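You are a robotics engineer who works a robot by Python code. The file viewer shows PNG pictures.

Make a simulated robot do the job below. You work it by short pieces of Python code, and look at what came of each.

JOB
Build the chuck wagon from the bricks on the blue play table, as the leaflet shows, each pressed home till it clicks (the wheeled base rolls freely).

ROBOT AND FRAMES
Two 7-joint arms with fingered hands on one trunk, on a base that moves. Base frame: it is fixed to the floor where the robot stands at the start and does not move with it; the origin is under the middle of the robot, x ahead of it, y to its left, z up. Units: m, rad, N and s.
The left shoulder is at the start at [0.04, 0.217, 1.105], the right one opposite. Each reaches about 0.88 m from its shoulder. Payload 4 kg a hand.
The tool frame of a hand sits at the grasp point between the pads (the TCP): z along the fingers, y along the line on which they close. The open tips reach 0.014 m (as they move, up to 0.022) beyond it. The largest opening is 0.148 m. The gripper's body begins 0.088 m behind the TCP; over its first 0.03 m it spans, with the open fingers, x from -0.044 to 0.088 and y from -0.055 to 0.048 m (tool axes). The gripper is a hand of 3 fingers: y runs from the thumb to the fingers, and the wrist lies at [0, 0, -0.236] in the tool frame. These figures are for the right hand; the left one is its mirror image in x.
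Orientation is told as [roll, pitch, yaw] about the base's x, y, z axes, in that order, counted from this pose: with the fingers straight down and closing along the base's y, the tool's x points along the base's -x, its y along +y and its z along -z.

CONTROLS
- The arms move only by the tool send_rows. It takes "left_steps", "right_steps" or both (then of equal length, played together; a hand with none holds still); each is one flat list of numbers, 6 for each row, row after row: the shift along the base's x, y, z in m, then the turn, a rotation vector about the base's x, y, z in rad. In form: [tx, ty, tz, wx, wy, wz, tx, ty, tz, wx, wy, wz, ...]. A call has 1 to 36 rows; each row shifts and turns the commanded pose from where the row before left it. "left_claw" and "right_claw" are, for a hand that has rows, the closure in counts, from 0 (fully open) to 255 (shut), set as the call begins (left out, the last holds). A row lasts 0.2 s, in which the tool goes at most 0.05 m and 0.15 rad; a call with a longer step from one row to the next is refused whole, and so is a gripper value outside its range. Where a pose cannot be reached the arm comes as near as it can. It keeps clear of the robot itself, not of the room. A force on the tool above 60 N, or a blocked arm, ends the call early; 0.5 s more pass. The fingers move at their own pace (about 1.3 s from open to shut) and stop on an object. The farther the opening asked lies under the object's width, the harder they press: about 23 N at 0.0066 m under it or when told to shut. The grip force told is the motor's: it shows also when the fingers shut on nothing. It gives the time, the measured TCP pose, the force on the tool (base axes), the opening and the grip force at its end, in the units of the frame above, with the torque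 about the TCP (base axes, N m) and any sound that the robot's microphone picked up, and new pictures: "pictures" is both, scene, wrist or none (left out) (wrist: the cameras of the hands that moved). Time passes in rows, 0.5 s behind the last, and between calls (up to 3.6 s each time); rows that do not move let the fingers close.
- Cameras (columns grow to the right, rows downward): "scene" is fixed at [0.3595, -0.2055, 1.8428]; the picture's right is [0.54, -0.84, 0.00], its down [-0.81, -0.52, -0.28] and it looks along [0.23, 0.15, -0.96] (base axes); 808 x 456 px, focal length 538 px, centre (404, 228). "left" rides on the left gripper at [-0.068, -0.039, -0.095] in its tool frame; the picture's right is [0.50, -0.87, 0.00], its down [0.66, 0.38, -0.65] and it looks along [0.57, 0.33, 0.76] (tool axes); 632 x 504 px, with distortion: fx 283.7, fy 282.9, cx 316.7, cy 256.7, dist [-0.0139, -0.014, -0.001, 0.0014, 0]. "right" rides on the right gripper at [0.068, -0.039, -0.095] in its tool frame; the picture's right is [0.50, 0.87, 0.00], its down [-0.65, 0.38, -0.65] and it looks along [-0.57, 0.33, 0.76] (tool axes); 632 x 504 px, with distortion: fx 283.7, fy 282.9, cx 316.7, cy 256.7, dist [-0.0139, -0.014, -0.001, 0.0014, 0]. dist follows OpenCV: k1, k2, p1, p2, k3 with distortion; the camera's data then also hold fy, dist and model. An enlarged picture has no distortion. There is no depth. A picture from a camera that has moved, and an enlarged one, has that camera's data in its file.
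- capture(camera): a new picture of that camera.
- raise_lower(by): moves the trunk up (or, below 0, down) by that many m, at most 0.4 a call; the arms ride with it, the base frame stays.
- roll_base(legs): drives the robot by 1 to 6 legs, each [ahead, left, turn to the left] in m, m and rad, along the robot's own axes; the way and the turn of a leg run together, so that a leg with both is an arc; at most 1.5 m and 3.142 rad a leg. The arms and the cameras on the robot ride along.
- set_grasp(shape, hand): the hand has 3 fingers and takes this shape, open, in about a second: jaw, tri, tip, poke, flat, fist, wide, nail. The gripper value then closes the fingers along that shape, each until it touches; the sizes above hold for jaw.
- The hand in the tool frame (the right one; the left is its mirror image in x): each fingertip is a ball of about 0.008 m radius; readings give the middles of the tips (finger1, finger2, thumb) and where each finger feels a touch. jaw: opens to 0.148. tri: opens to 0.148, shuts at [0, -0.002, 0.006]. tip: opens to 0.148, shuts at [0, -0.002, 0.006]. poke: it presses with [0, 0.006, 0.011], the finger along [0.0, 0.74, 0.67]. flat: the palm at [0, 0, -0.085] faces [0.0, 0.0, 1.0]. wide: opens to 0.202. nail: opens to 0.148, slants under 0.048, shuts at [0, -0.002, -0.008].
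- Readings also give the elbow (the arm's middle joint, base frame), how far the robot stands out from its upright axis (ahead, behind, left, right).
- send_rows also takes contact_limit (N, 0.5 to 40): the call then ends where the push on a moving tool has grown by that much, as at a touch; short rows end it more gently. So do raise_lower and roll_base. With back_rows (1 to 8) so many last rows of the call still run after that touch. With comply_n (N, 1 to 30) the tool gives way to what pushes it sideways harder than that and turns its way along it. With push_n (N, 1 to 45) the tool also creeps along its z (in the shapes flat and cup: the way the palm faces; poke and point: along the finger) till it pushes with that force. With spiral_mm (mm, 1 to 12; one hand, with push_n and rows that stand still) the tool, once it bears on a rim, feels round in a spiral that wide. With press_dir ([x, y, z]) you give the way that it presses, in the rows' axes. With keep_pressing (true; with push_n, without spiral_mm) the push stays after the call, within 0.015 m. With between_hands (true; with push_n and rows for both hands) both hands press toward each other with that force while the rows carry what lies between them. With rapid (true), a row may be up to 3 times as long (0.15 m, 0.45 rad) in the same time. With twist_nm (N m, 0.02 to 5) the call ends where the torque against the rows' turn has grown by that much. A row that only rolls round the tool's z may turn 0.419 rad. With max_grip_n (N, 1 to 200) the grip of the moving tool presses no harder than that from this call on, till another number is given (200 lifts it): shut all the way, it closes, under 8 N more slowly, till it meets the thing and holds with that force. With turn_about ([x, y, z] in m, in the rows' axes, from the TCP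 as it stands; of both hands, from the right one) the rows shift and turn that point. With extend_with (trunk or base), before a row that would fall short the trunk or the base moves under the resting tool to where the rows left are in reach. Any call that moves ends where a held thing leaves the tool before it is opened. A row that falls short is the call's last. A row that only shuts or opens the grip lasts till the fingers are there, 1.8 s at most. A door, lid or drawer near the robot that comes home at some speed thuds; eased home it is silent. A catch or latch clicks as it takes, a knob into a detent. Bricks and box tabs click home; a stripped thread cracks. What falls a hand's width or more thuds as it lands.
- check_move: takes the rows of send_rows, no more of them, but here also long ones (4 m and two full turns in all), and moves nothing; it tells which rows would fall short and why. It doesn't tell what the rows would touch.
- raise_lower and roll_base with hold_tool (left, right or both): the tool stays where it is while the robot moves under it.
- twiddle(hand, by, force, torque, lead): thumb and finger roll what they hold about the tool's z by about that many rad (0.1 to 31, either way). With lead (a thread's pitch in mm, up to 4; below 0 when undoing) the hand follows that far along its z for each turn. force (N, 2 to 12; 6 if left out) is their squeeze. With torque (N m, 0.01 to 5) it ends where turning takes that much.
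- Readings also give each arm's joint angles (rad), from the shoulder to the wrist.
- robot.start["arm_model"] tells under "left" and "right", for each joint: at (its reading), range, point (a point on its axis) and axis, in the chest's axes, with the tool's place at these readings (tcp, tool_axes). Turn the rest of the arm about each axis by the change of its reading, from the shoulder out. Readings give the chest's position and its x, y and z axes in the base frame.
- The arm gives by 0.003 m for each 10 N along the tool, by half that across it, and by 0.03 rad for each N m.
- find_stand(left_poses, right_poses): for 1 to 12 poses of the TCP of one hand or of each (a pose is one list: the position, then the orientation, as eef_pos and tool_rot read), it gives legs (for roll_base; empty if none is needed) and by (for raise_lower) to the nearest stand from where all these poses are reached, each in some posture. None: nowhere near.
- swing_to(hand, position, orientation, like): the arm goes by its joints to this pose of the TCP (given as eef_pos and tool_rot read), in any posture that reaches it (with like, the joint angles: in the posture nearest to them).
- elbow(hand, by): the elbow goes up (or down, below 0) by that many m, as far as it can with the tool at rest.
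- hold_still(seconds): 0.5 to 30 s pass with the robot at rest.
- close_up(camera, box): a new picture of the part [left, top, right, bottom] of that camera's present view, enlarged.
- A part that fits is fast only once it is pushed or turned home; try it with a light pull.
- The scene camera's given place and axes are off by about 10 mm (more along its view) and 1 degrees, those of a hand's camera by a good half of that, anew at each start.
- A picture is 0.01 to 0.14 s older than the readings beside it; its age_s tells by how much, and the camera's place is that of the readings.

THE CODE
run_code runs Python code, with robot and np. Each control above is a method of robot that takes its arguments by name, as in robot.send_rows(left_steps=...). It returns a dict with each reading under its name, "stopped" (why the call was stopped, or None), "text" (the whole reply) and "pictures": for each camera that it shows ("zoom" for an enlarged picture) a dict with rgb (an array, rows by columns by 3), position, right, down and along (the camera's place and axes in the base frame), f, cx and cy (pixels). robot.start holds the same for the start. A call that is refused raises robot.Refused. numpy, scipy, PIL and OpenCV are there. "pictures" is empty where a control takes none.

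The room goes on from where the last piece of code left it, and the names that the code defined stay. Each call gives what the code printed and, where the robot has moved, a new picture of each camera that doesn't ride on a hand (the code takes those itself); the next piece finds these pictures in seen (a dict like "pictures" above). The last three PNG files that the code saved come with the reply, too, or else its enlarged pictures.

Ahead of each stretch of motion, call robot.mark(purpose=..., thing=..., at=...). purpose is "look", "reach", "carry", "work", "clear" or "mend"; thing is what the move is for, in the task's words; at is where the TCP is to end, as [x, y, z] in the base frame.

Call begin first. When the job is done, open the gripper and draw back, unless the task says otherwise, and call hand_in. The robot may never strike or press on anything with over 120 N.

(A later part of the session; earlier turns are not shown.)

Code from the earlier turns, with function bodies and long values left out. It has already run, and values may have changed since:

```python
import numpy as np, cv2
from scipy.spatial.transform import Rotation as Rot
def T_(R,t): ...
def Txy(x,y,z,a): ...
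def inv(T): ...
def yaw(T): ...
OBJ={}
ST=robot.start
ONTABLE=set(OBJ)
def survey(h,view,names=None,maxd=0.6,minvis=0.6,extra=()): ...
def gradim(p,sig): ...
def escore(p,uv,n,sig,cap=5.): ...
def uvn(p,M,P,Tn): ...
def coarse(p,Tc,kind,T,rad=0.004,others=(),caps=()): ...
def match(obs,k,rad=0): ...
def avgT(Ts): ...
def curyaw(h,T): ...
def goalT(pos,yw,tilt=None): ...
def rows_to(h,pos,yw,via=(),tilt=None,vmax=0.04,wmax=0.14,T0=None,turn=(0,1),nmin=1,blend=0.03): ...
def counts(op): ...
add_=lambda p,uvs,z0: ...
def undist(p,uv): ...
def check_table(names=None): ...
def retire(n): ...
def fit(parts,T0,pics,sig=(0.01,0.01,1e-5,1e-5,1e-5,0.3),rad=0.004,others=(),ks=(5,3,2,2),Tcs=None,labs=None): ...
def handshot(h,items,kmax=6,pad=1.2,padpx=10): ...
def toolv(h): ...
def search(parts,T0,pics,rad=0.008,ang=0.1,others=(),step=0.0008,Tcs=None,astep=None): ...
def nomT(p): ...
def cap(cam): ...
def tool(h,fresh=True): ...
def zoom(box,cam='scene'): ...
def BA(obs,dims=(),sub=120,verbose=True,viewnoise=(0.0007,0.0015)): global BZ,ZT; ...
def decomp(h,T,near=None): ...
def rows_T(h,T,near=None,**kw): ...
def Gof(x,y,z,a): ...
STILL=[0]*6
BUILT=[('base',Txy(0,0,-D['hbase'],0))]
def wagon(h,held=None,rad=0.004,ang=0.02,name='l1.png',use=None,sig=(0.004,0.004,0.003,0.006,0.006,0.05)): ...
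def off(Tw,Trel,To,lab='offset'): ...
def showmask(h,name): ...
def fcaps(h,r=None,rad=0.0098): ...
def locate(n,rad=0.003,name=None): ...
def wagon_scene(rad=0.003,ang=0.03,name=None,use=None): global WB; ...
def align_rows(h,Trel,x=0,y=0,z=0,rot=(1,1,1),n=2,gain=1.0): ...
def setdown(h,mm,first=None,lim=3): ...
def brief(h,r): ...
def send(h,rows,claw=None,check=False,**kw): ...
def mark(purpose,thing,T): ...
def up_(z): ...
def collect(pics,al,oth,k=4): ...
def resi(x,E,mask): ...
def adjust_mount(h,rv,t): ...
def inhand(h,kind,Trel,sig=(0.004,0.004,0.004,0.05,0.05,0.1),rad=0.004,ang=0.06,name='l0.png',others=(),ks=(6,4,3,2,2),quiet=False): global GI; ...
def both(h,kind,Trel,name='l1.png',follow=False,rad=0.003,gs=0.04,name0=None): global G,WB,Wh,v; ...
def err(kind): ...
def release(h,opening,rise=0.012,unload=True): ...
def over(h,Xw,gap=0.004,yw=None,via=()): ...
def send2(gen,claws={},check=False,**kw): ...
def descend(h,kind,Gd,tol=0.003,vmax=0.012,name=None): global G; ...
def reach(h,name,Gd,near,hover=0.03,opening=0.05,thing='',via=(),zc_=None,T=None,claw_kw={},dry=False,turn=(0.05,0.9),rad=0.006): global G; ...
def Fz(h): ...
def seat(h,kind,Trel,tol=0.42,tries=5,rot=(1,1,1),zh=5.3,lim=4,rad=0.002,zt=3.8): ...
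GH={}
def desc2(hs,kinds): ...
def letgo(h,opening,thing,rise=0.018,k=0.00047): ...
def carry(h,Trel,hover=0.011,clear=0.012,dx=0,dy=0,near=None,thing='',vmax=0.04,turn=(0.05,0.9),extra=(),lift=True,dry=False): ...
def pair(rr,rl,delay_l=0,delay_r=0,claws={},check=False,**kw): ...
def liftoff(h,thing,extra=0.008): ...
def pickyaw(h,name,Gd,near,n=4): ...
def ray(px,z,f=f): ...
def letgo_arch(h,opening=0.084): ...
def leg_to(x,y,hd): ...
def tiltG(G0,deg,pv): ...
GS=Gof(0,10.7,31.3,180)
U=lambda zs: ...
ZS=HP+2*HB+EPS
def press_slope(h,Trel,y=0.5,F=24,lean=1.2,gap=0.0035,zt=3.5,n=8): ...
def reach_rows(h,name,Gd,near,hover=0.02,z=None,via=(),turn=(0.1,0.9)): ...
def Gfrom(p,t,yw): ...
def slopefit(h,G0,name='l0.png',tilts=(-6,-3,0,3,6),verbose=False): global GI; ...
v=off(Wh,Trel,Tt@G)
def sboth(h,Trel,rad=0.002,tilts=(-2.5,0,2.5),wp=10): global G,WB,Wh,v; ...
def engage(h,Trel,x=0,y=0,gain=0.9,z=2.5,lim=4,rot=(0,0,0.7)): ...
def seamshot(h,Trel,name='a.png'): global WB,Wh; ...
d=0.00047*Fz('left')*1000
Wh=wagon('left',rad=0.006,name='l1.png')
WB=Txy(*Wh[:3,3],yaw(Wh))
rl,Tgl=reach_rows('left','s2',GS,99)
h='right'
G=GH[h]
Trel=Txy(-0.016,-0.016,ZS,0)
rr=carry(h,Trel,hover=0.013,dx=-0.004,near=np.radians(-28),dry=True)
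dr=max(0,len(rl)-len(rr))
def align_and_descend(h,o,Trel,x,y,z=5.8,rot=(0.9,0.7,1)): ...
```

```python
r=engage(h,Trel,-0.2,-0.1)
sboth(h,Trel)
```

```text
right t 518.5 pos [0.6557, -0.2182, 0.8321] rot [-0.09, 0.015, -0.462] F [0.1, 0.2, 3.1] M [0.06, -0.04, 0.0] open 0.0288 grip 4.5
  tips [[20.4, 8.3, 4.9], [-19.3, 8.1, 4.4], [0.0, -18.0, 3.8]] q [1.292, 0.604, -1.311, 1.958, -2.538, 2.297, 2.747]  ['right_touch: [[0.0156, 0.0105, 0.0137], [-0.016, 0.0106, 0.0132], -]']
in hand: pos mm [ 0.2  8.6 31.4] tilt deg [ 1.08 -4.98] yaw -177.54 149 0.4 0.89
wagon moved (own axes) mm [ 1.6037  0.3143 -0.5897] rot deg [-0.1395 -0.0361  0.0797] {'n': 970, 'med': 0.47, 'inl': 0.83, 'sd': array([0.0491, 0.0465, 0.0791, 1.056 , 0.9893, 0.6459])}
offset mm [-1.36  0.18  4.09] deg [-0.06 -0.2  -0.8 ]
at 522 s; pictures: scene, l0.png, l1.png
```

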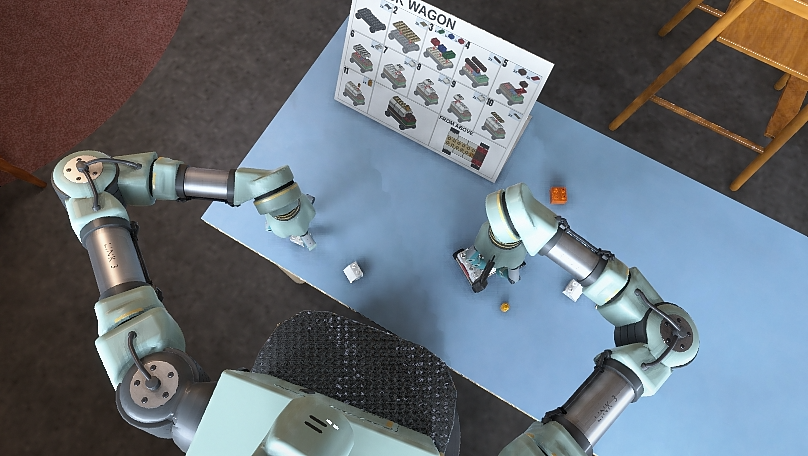

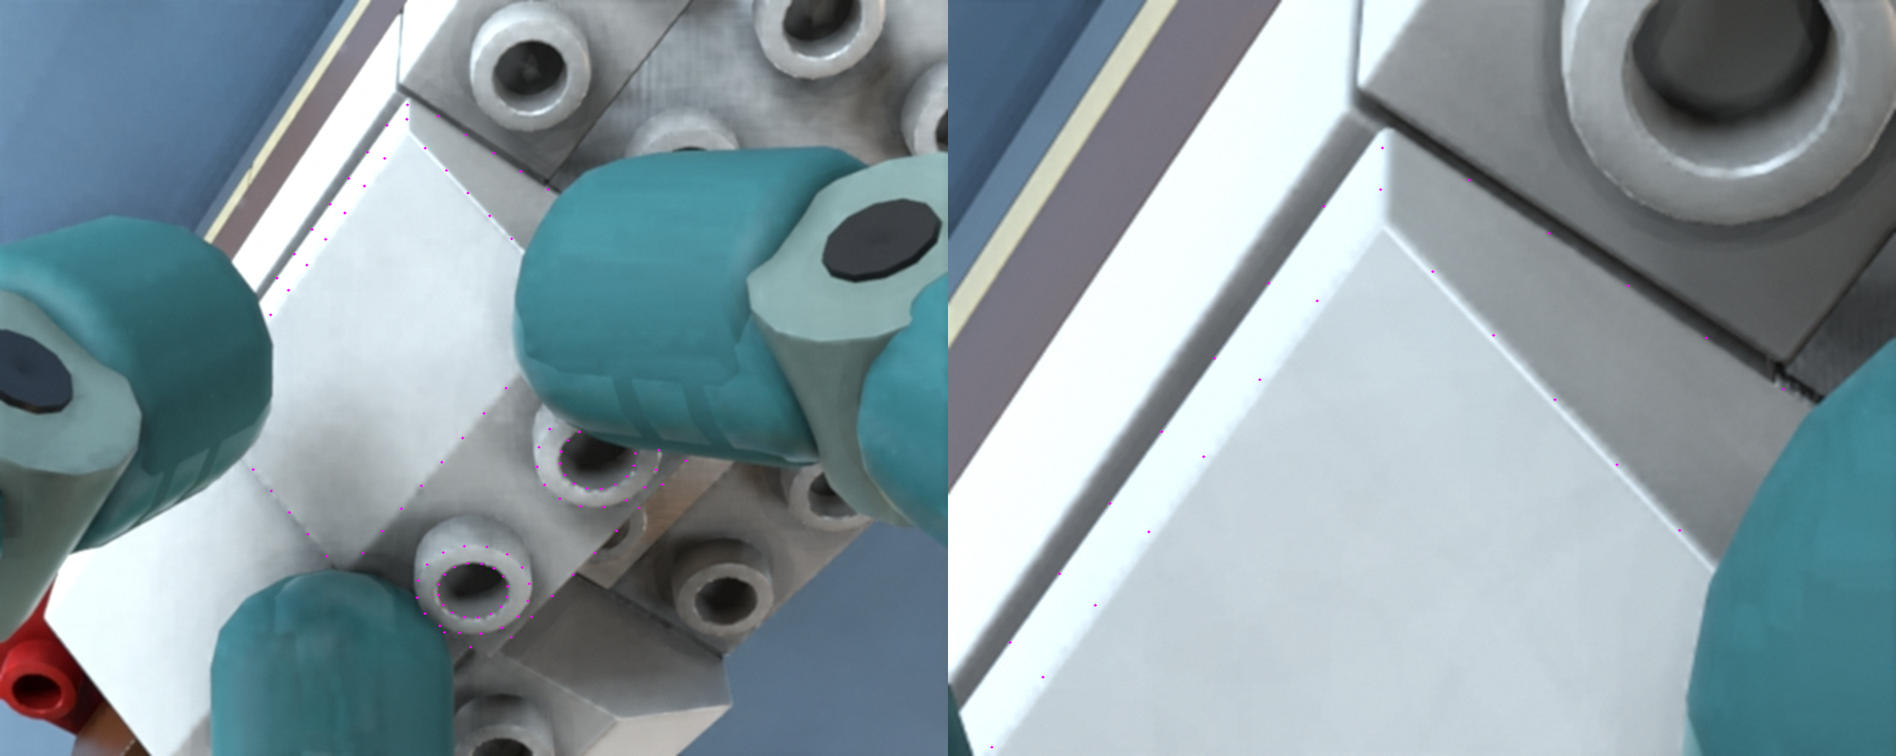

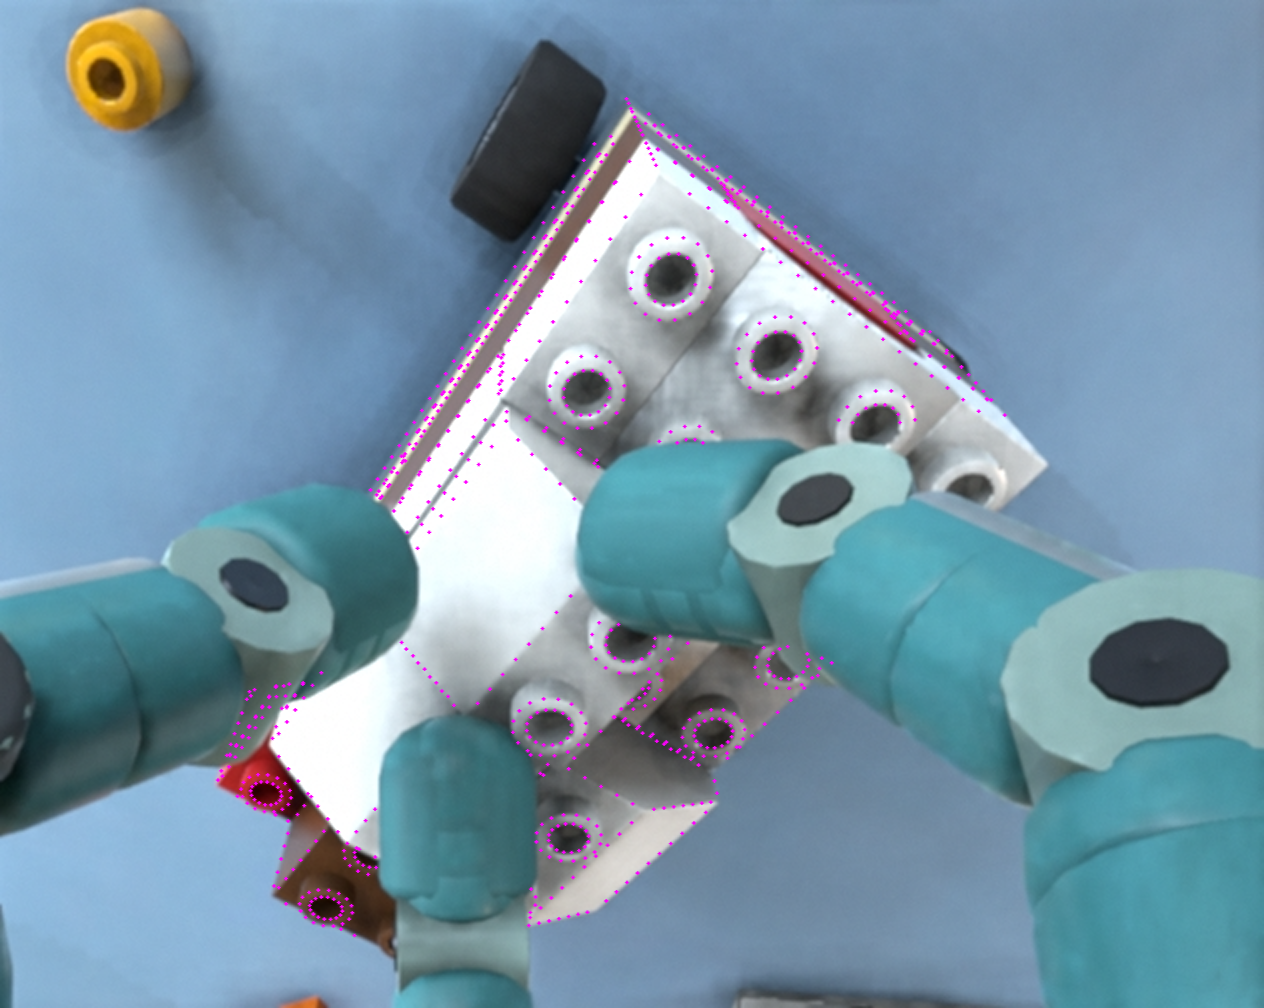

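```python
mark('mend','white slope',Wh@Trel@inv(G))
a=align_rows(h,Trel,-0.3,-0.05,v[2],rot=(0,0,0.9),n=2,gain=1.0)
r=send(h,[[0,0,0.00045*Fz(h)+0.0007,0,0,0],STILL]+a)
sboth(h,Trel)
```

```text
right t 523.1 pos [0.6569, -0.2194, 0.8329] rot [-0.085, 0.012, -0.445] F [1.0, 0.8, -0.6] M [0.0, 0.02, -0.01] open 0.0288 grip 5.1
  tips [[20.4, 8.3, 4.9], [-19.3, 8.1, 4.4], [0.0, -18.0, 3.8]] q [1.295, 0.607, -1.312, 1.963, -2.536, 2.292, 2.735]  ['right_touch: [[0.0164, 0.0116, 0.0142], [-0.0148, 0.0108, 0.0145], -]']
in hand: pos mm [ 0.1  8.7 31.5] tilt deg [ 1.36 -5.21] yaw -177.35 142 0.39 0.85
wagon moved (own axes) mm [-0.1459 -0.0737  1.0305] rot deg [-0.007  -0.053  -0.0541] {'n': 988, 'med': 0.48, 'inl': 0.82, 'sd': array([0.0484, 0.046 , 0.0779, 1.0439, 0.9654, 0.6413])}
offset mm [-0.12 -0.77  4.42] deg [ 0.27 -0.6  -0.05]
at 526 s; pictures: scene, l0.png, l1.png
```

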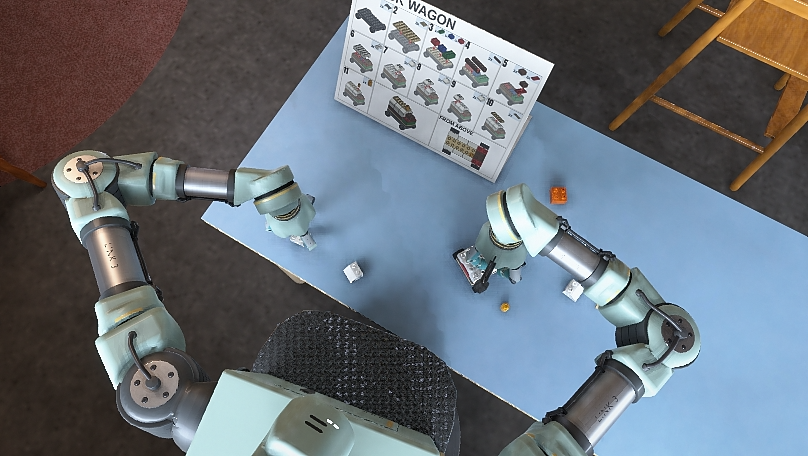

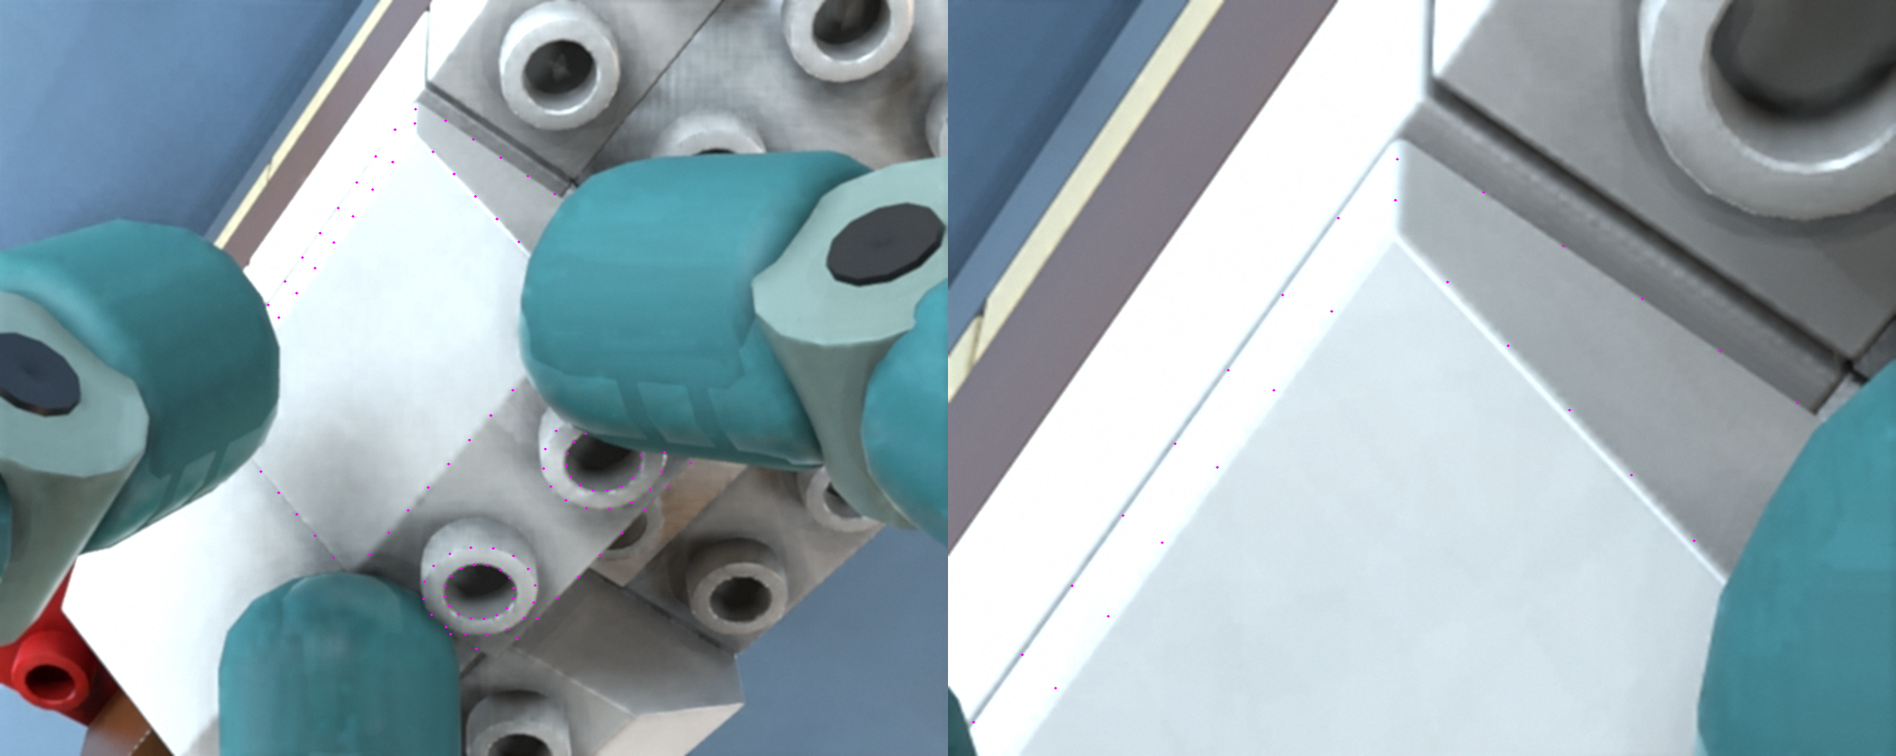

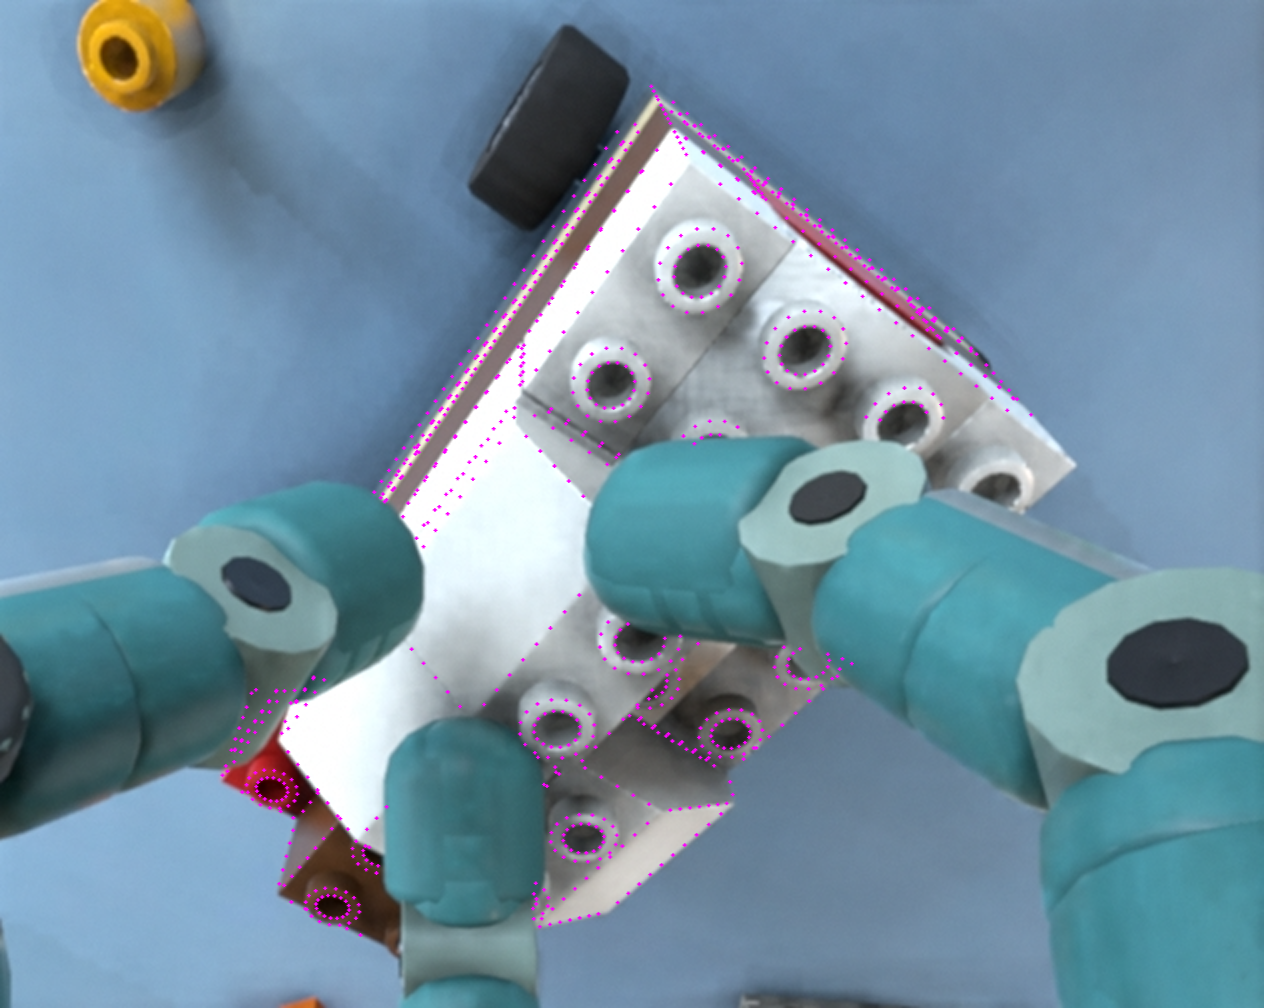

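```python
mark('carry','white slope',Wh@Trel@inv(G))
a=align_rows(h,Trel,v[0],-0.05,4.2,rot=(0,0,0),n=2,gain=1.0)
r=send(h,a+list(U([-0.5,-0.6,-0.6])),contact_limit=4)
sboth(h,Trel)
```

```text
right t 527.3 pos [0.6574, -0.2185, 0.8334] rot [-0.085, 0.012, -0.445] F [-0.4, 0.1, 1.5] M [-0.01, 0.01, 0.02] open 0.0288 grip 4.6
  tips [[20.4, 8.3, 4.9], [-18.6, 6.7, 5.4], [0.0, -18.0, 3.8]] q [1.295, 0.606, -1.314, 1.958, -2.538, 2.29, 2.733]  ['right_touch: [[0.0157, 0.0109, 0.0142], [-0.0153, 0.0099, 0.0124], -]']
in hand: pos mm [ 0.2  8.5 31.3] tilt deg [ 1.37 -4.83] yaw -176.99 145 0.37 0.86
wagon moved (own axes) mm [ 1.3722  0.3809 -0.1489] rot deg [-0.0441 -0.069   0.0569] {'n': 956, 'med': 0.49, 'inl': 0.81, 'sd': array([0.0505, 0.048 , 0.0829, 1.0946, 1.0245, 0.6754])}
offset mm [-1.2   0.14  4.17] deg [ 0.   -0.62 -0.46]
at 530 s; pictures: scene, l0.png, l1.png
```

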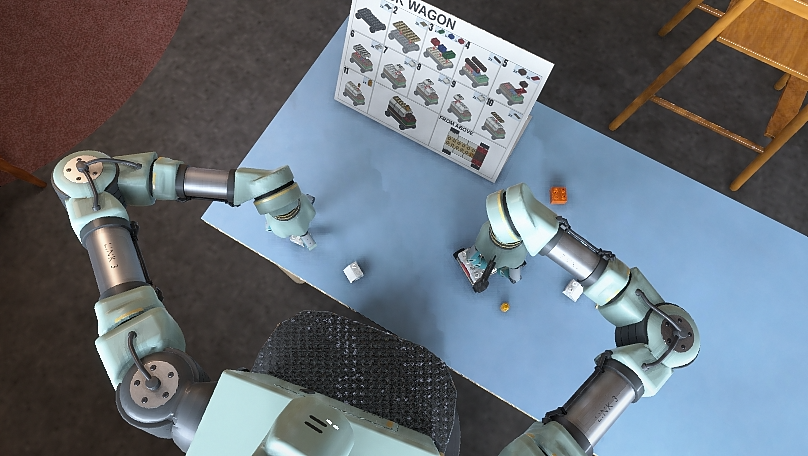

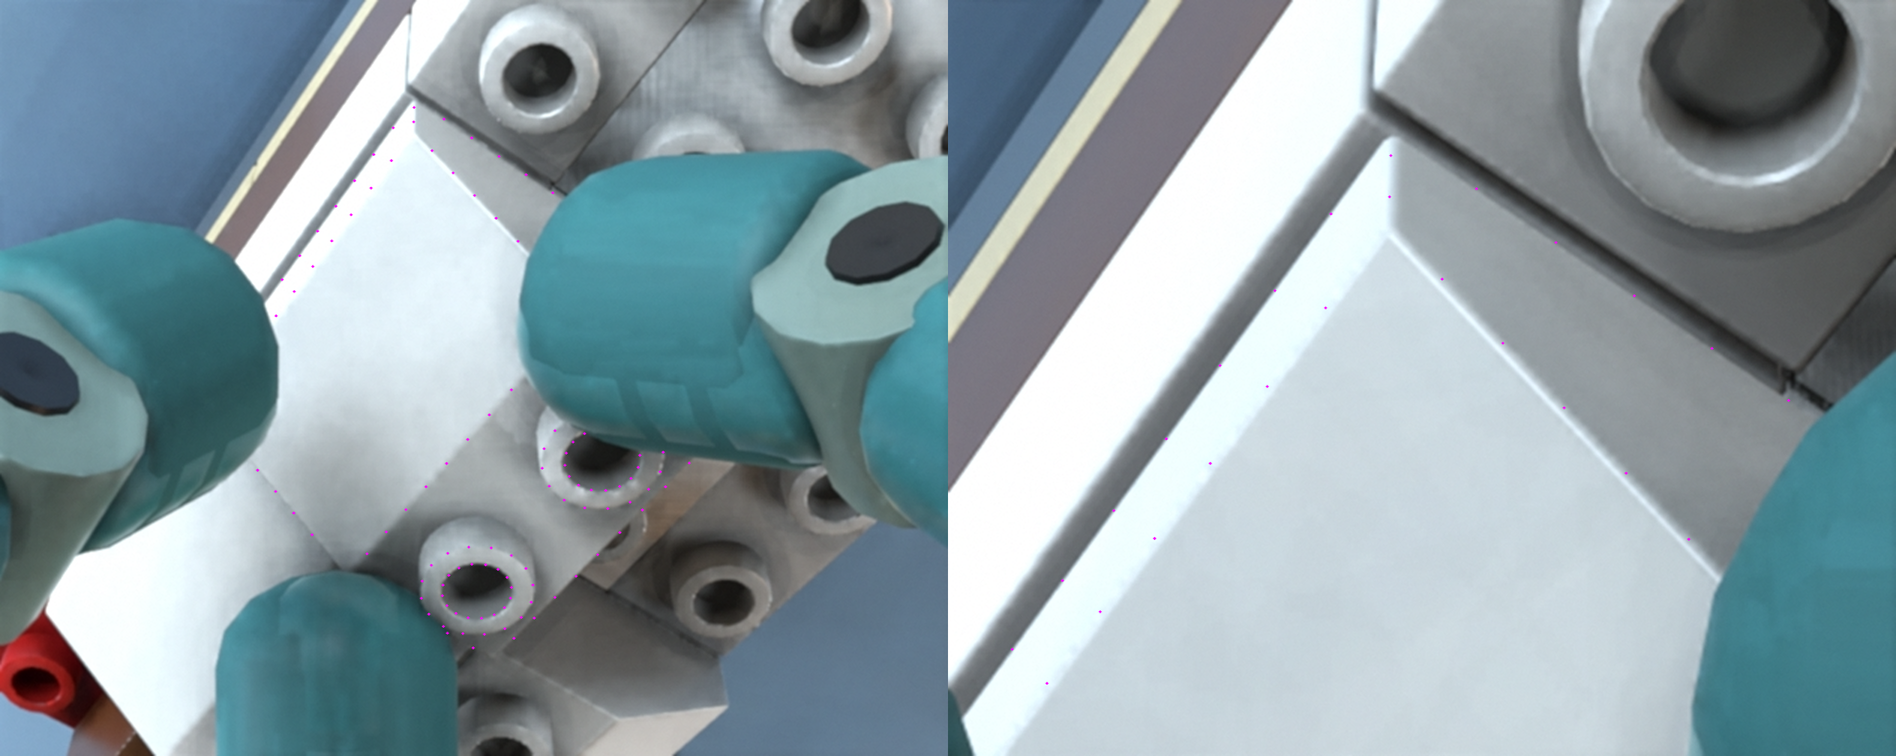

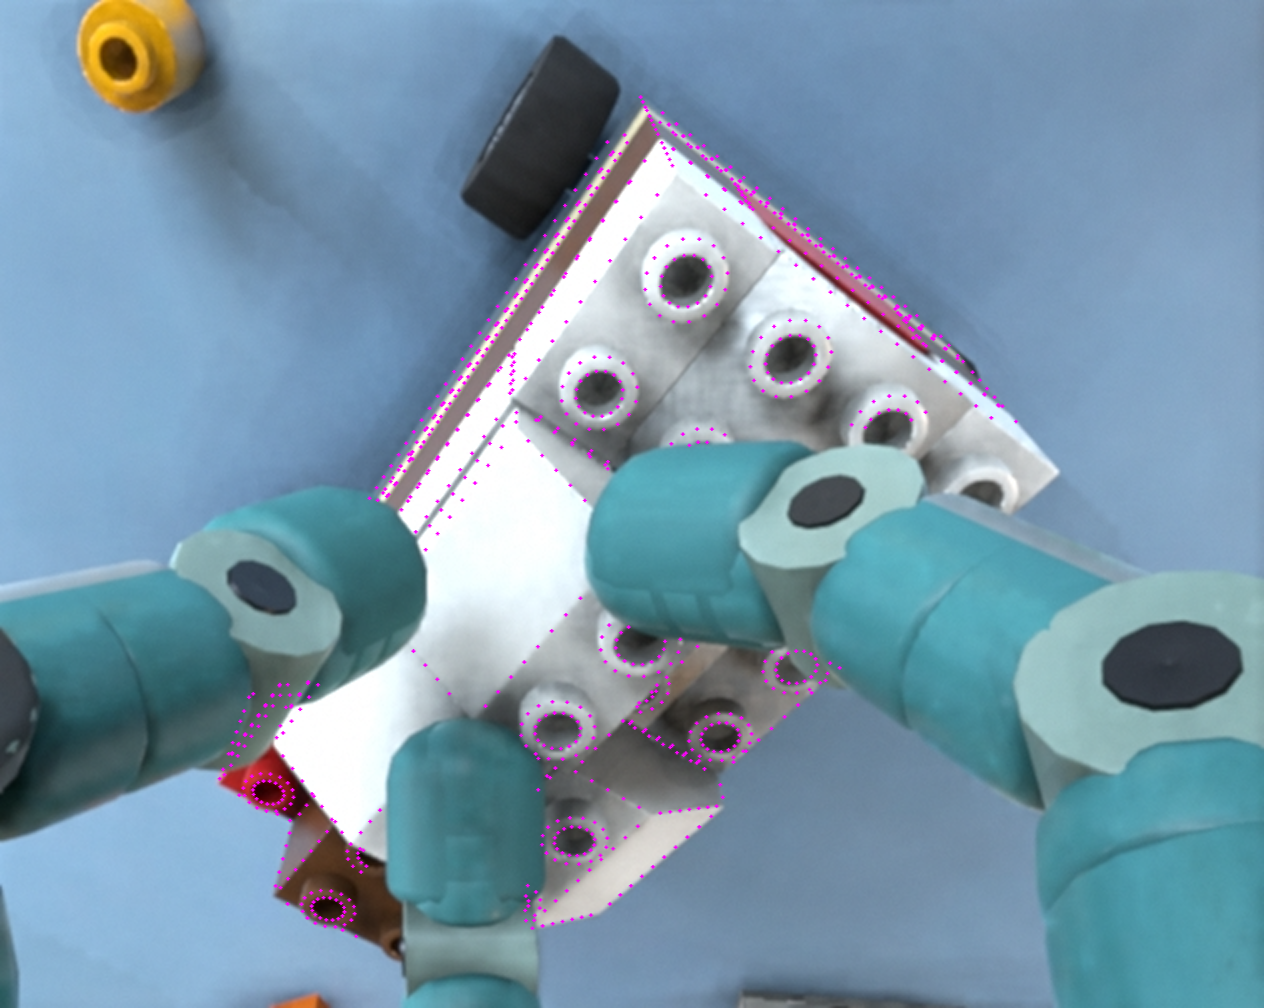

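```python
def align2(h,Trel,x,y,z,rv,n=2):
    Tt=toolv(h);F=Wh@Trel
    Tg=F@T_(Rot.from_rotvec(np.radians(rv)).as_matrix(),np.array([x,y,z])/1000)@inv(G)
    row=np.r_[Tg[:3,3]-Tt[:3,3],Rot.from_matrix(Tg[:3,:3]@Tt[:3,:3].T).as_rotvec()]
    return [row/n]*n
a=align2(h,Trel,-0.4,-0.1,5.6-0.9,[0,-4.2,0],n=3)
rows=[[0,0,0.00045*Fz(h)+0.0009,0,0,0]]+a
assert send(h,rows,check=True)
mark('mend','white slope',Wh@Trel@inv(G))
r=send(h,rows)
sboth(h,Trel)
```

```text
right t 534.0 pos [0.6554, -0.2184, 0.8341] rot [-0.088, -0.049, -0.434] F [-0.5, 0.4, 0.7] M [0.01, 0.0, -0.03] open 0.0288 grip 4.9
  tips [[20.4, 8.3, 4.9], [-18.6, 6.7, 5.4], [0.0, -18.0, 3.8]] q [1.318, 0.595, -1.349, 2.002, -2.583, 2.307, 2.766]  ['right_touch: [[0.0159, 0.0104, 0.0144], [-0.0142, 0.0099, 0.014], -]']
in hand: pos mm [ 0.1  8.7 31.4] tilt deg [ 1.56 -5.48] yaw -177.11 145 0.42 0.88
wagon moved (own axes) mm [ 0.2217 -0.0962  0.3304] rot deg [-0.0583 -0.0979  0.0184] {'n': 926, 'med': 0.4, 'inl': 0.83, 'sd': array([0.0421, 0.039 , 0.0688, 0.914 , 0.8359, 0.5646])}
offset mm [-1.26 -0.19  5.26] deg [ 0.68 -4.19  0.3 ]
at 537 s; pictures: scene, l0.png, l1.png
```

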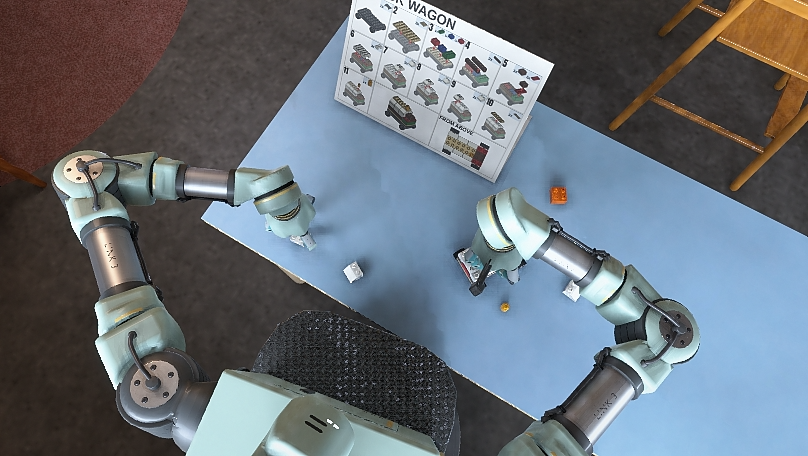

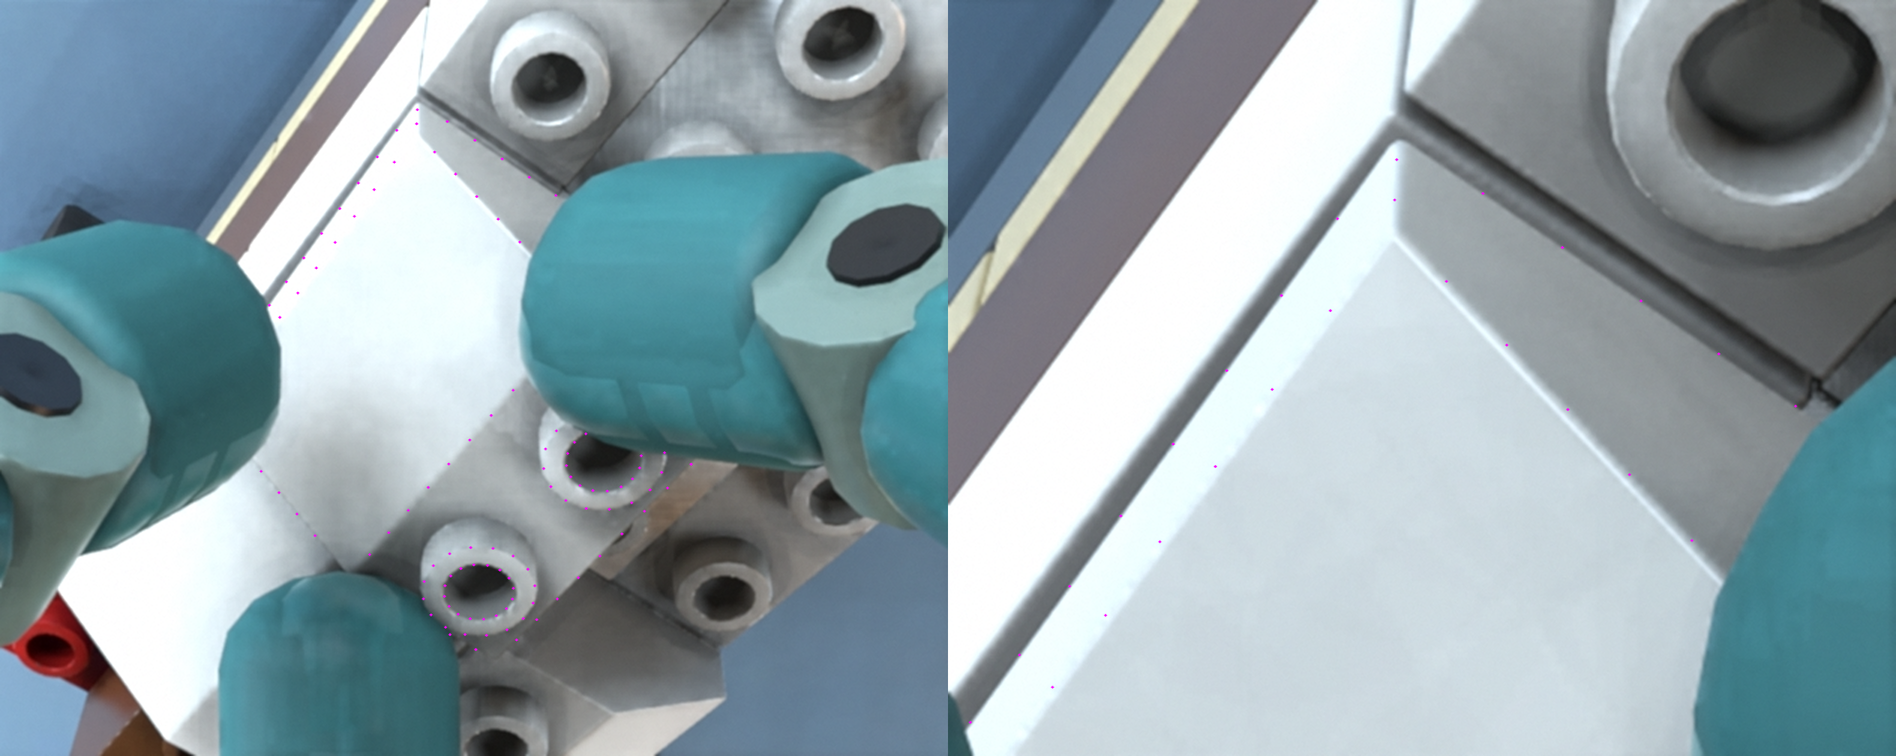

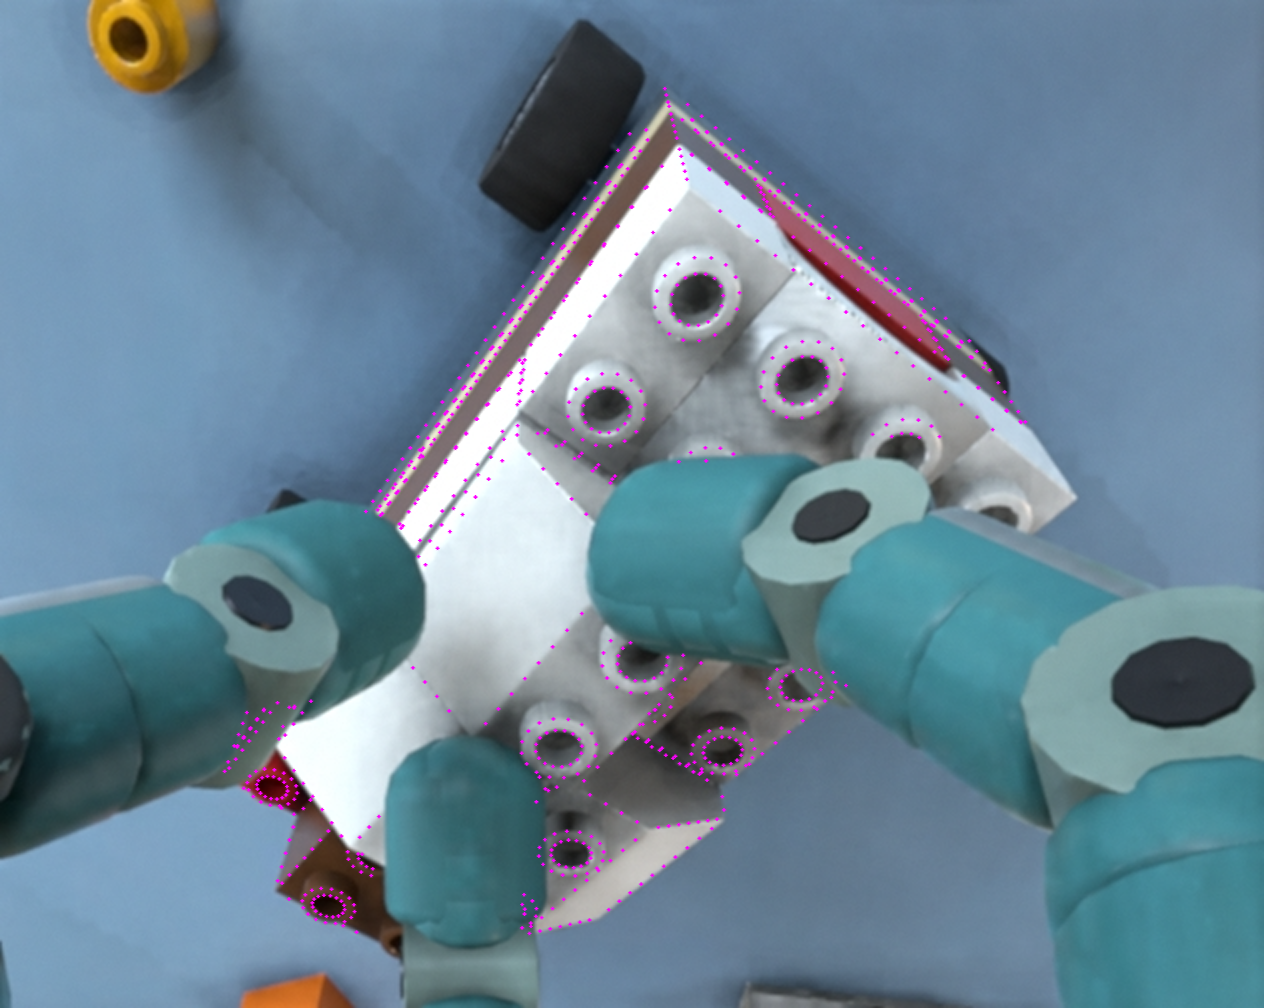

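```python
r=send(h,align_rows(h,Trel,-0.25,-0.1,v[2],rot=(0,0,0),n=2))
sboth(h,Trel)
if abs(v[0]+0.25)<0.35 and abs(v[1]+0.1)<0.35:
    r=send(h,U([-0.7,-0.7,-0.7,-0.6]),contact_limit=4)
    sboth(h,Trel)
```

```text
right t 539.7 pos [0.6567, -0.2187, 0.8338] rot [-0.088, -0.047, -0.434] F [0.6, 0.2, -0.4] M [0.0, -0.03, -0.02] open 0.0288 grip 4.5
  tips [[20.4, 8.3, 4.9], [-18.6, 6.7, 5.4], [0.0, -18.0, 3.8]] q [1.316, 0.595, -1.349, 1.997, -2.583, 2.306, 2.761]  ['right_touch: [[0.0162, 0.0106, 0.0145], [-0.015, 0.0094, 0.0142], -]']
in hand: pos mm [ 0.1  8.7 31.4] tilt deg [ 1.48 -5.44] yaw -177.13 143 0.35 0.87
wagon moved (own axes) mm [0.1538 0.0096 0.139 ] rot deg [-0.0403 -0.0559  0.019 ] {'n': 939, 'med': 0.4, 'inl': 0.84, 'sd': array([0.0415, 0.0388, 0.0686, 0.8952, 0.8227, 0.5714])}
offset mm [0.12 0.31 5.01] deg [ 0.63 -4.11  0.29]
at 543 s; pictures: scene, l0.png, l1.png
```

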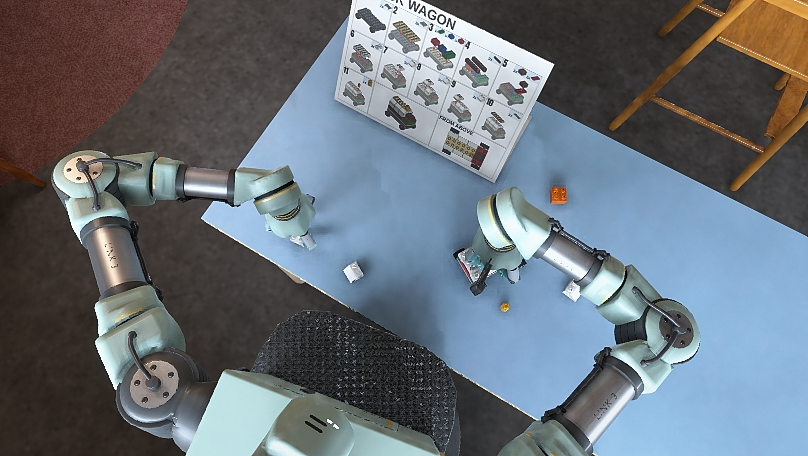

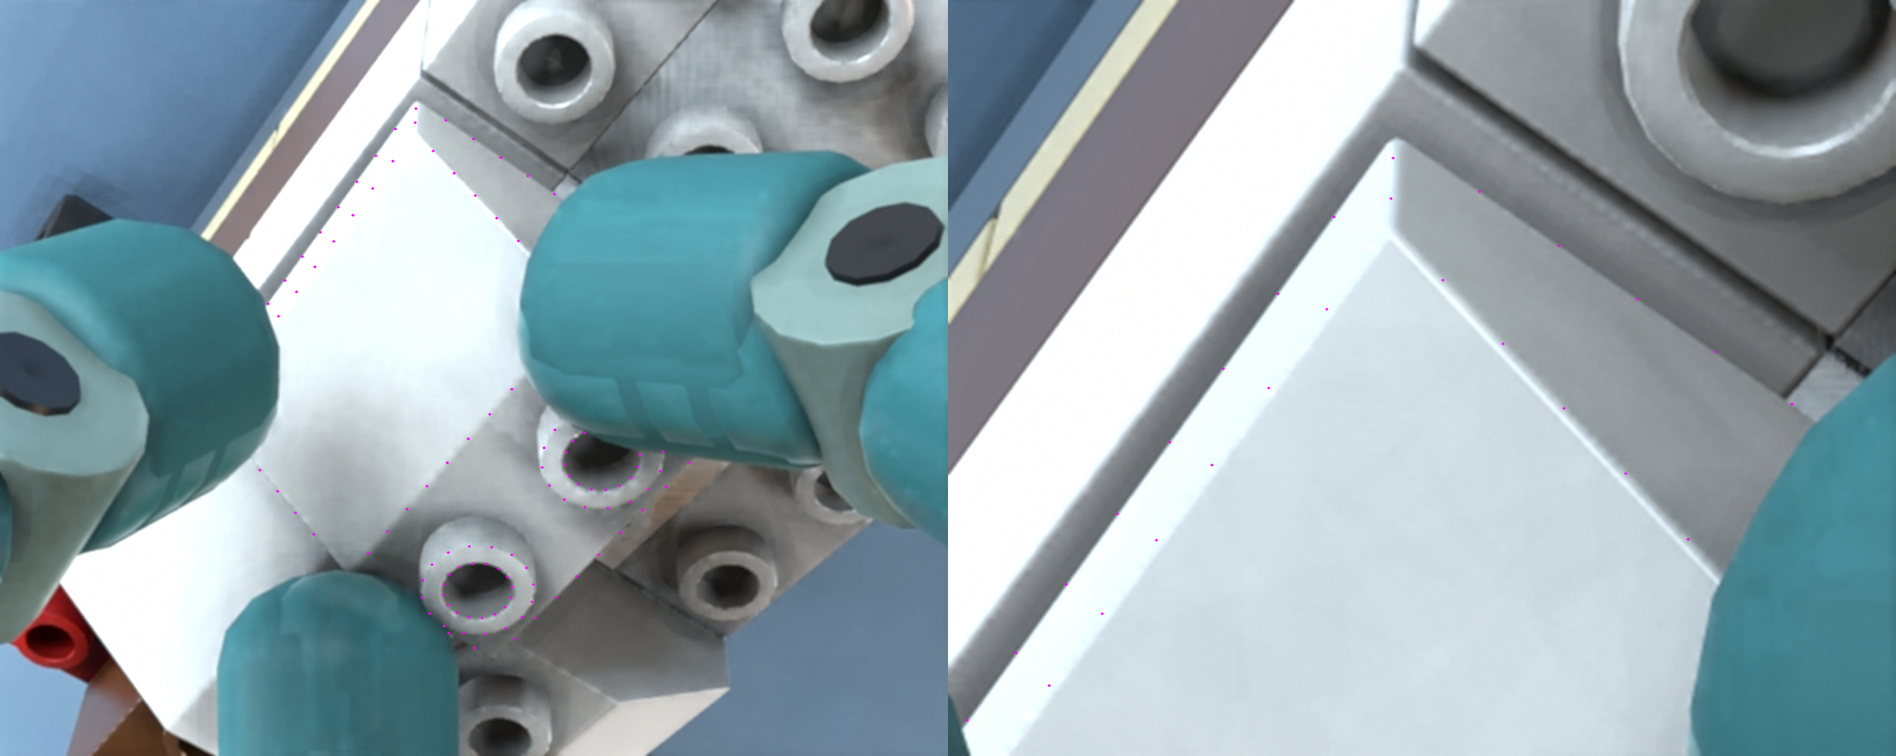

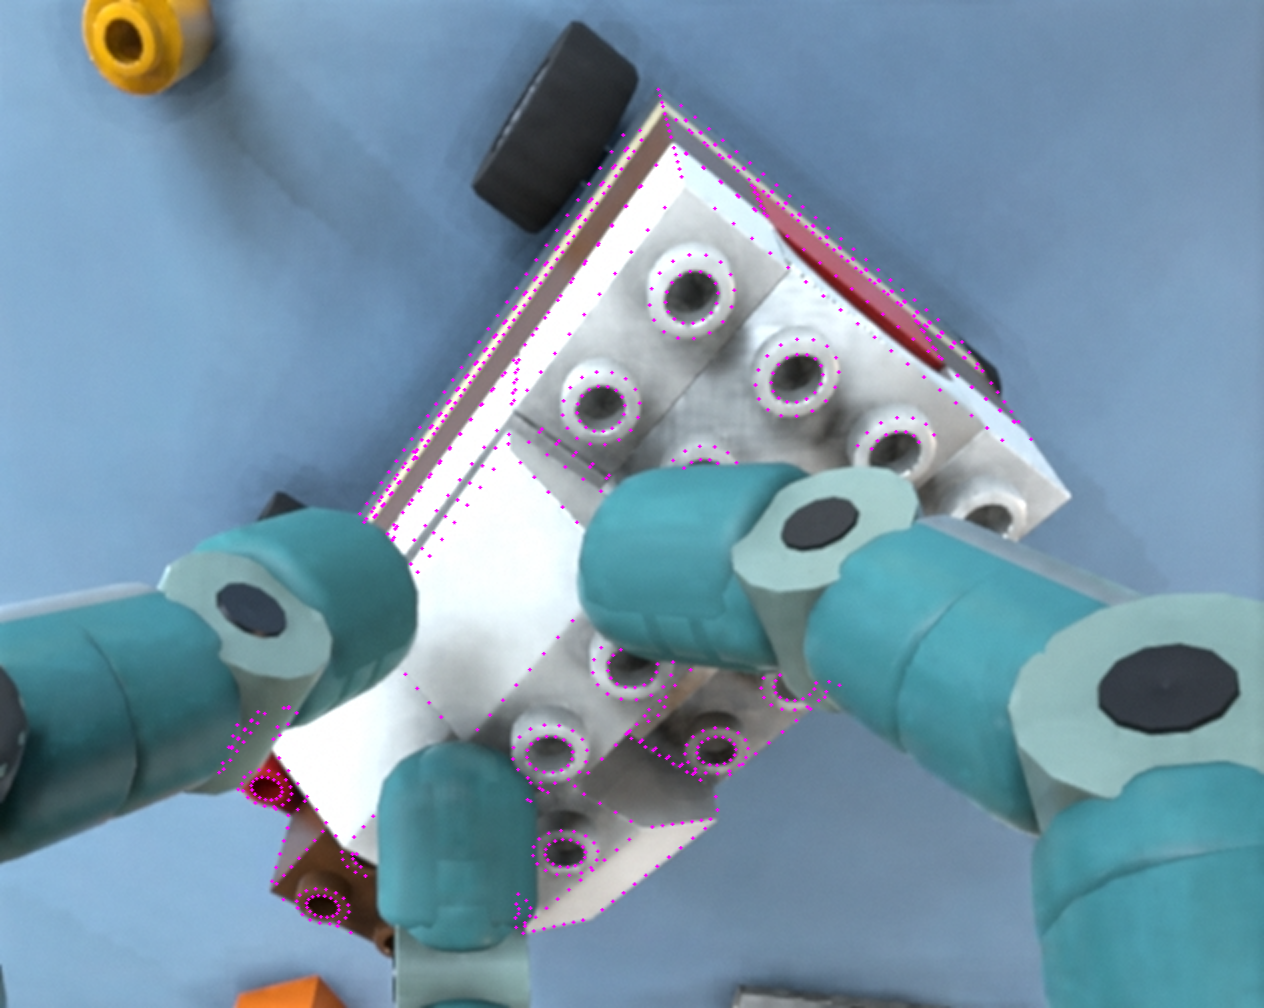

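```python
mark('carry','white slope',Wh@Trel@inv(G))
r=send(h,align_rows(h,Trel,-0.05,-0.1,4.3,rot=(0,0,0),n=2)+list(U([-0.6,-0.6,-0.5])),contact_limit=4)
sboth(h,Trel)
```

```text
right t 544.1 pos [0.655, -0.2195, 0.8336] rot [-0.088, -0.047, -0.434] F [0.4, -0.2, 2.4] M [0.02, -0.01, -0.04] open 0.0288 grip 4.7
  tips [[20.4, 8.3, 4.9], [-18.6, 6.7, 5.4], [0.0, -18.0, 3.8]] q [1.314, 0.595, -1.349, 1.998, -2.585, 2.304, 2.765]  ['right_touch: [[0.0162, 0.011, 0.0149], [-0.0146, 0.0095, 0.0137], -]']
in hand: pos mm [ 0.   8.5 31.4] tilt deg [ 1.3  -4.57] yaw -176.9 143 0.38 0.88
wagon moved (own axes) mm [-0.4051 -1.4776  0.0449] rot deg [-0.1058 -0.0665 -0.0465] {'n': 951, 'med': 0.39, 'inl': 0.85, 'sd': array([0.041 , 0.0385, 0.0667, 0.8905, 0.8092, 0.5569])}
offset mm [ 0.08 -0.1   3.67] deg [-0.21 -3.95  0.02]
at 547 s; pictures: scene, l0.png, l1.png
```

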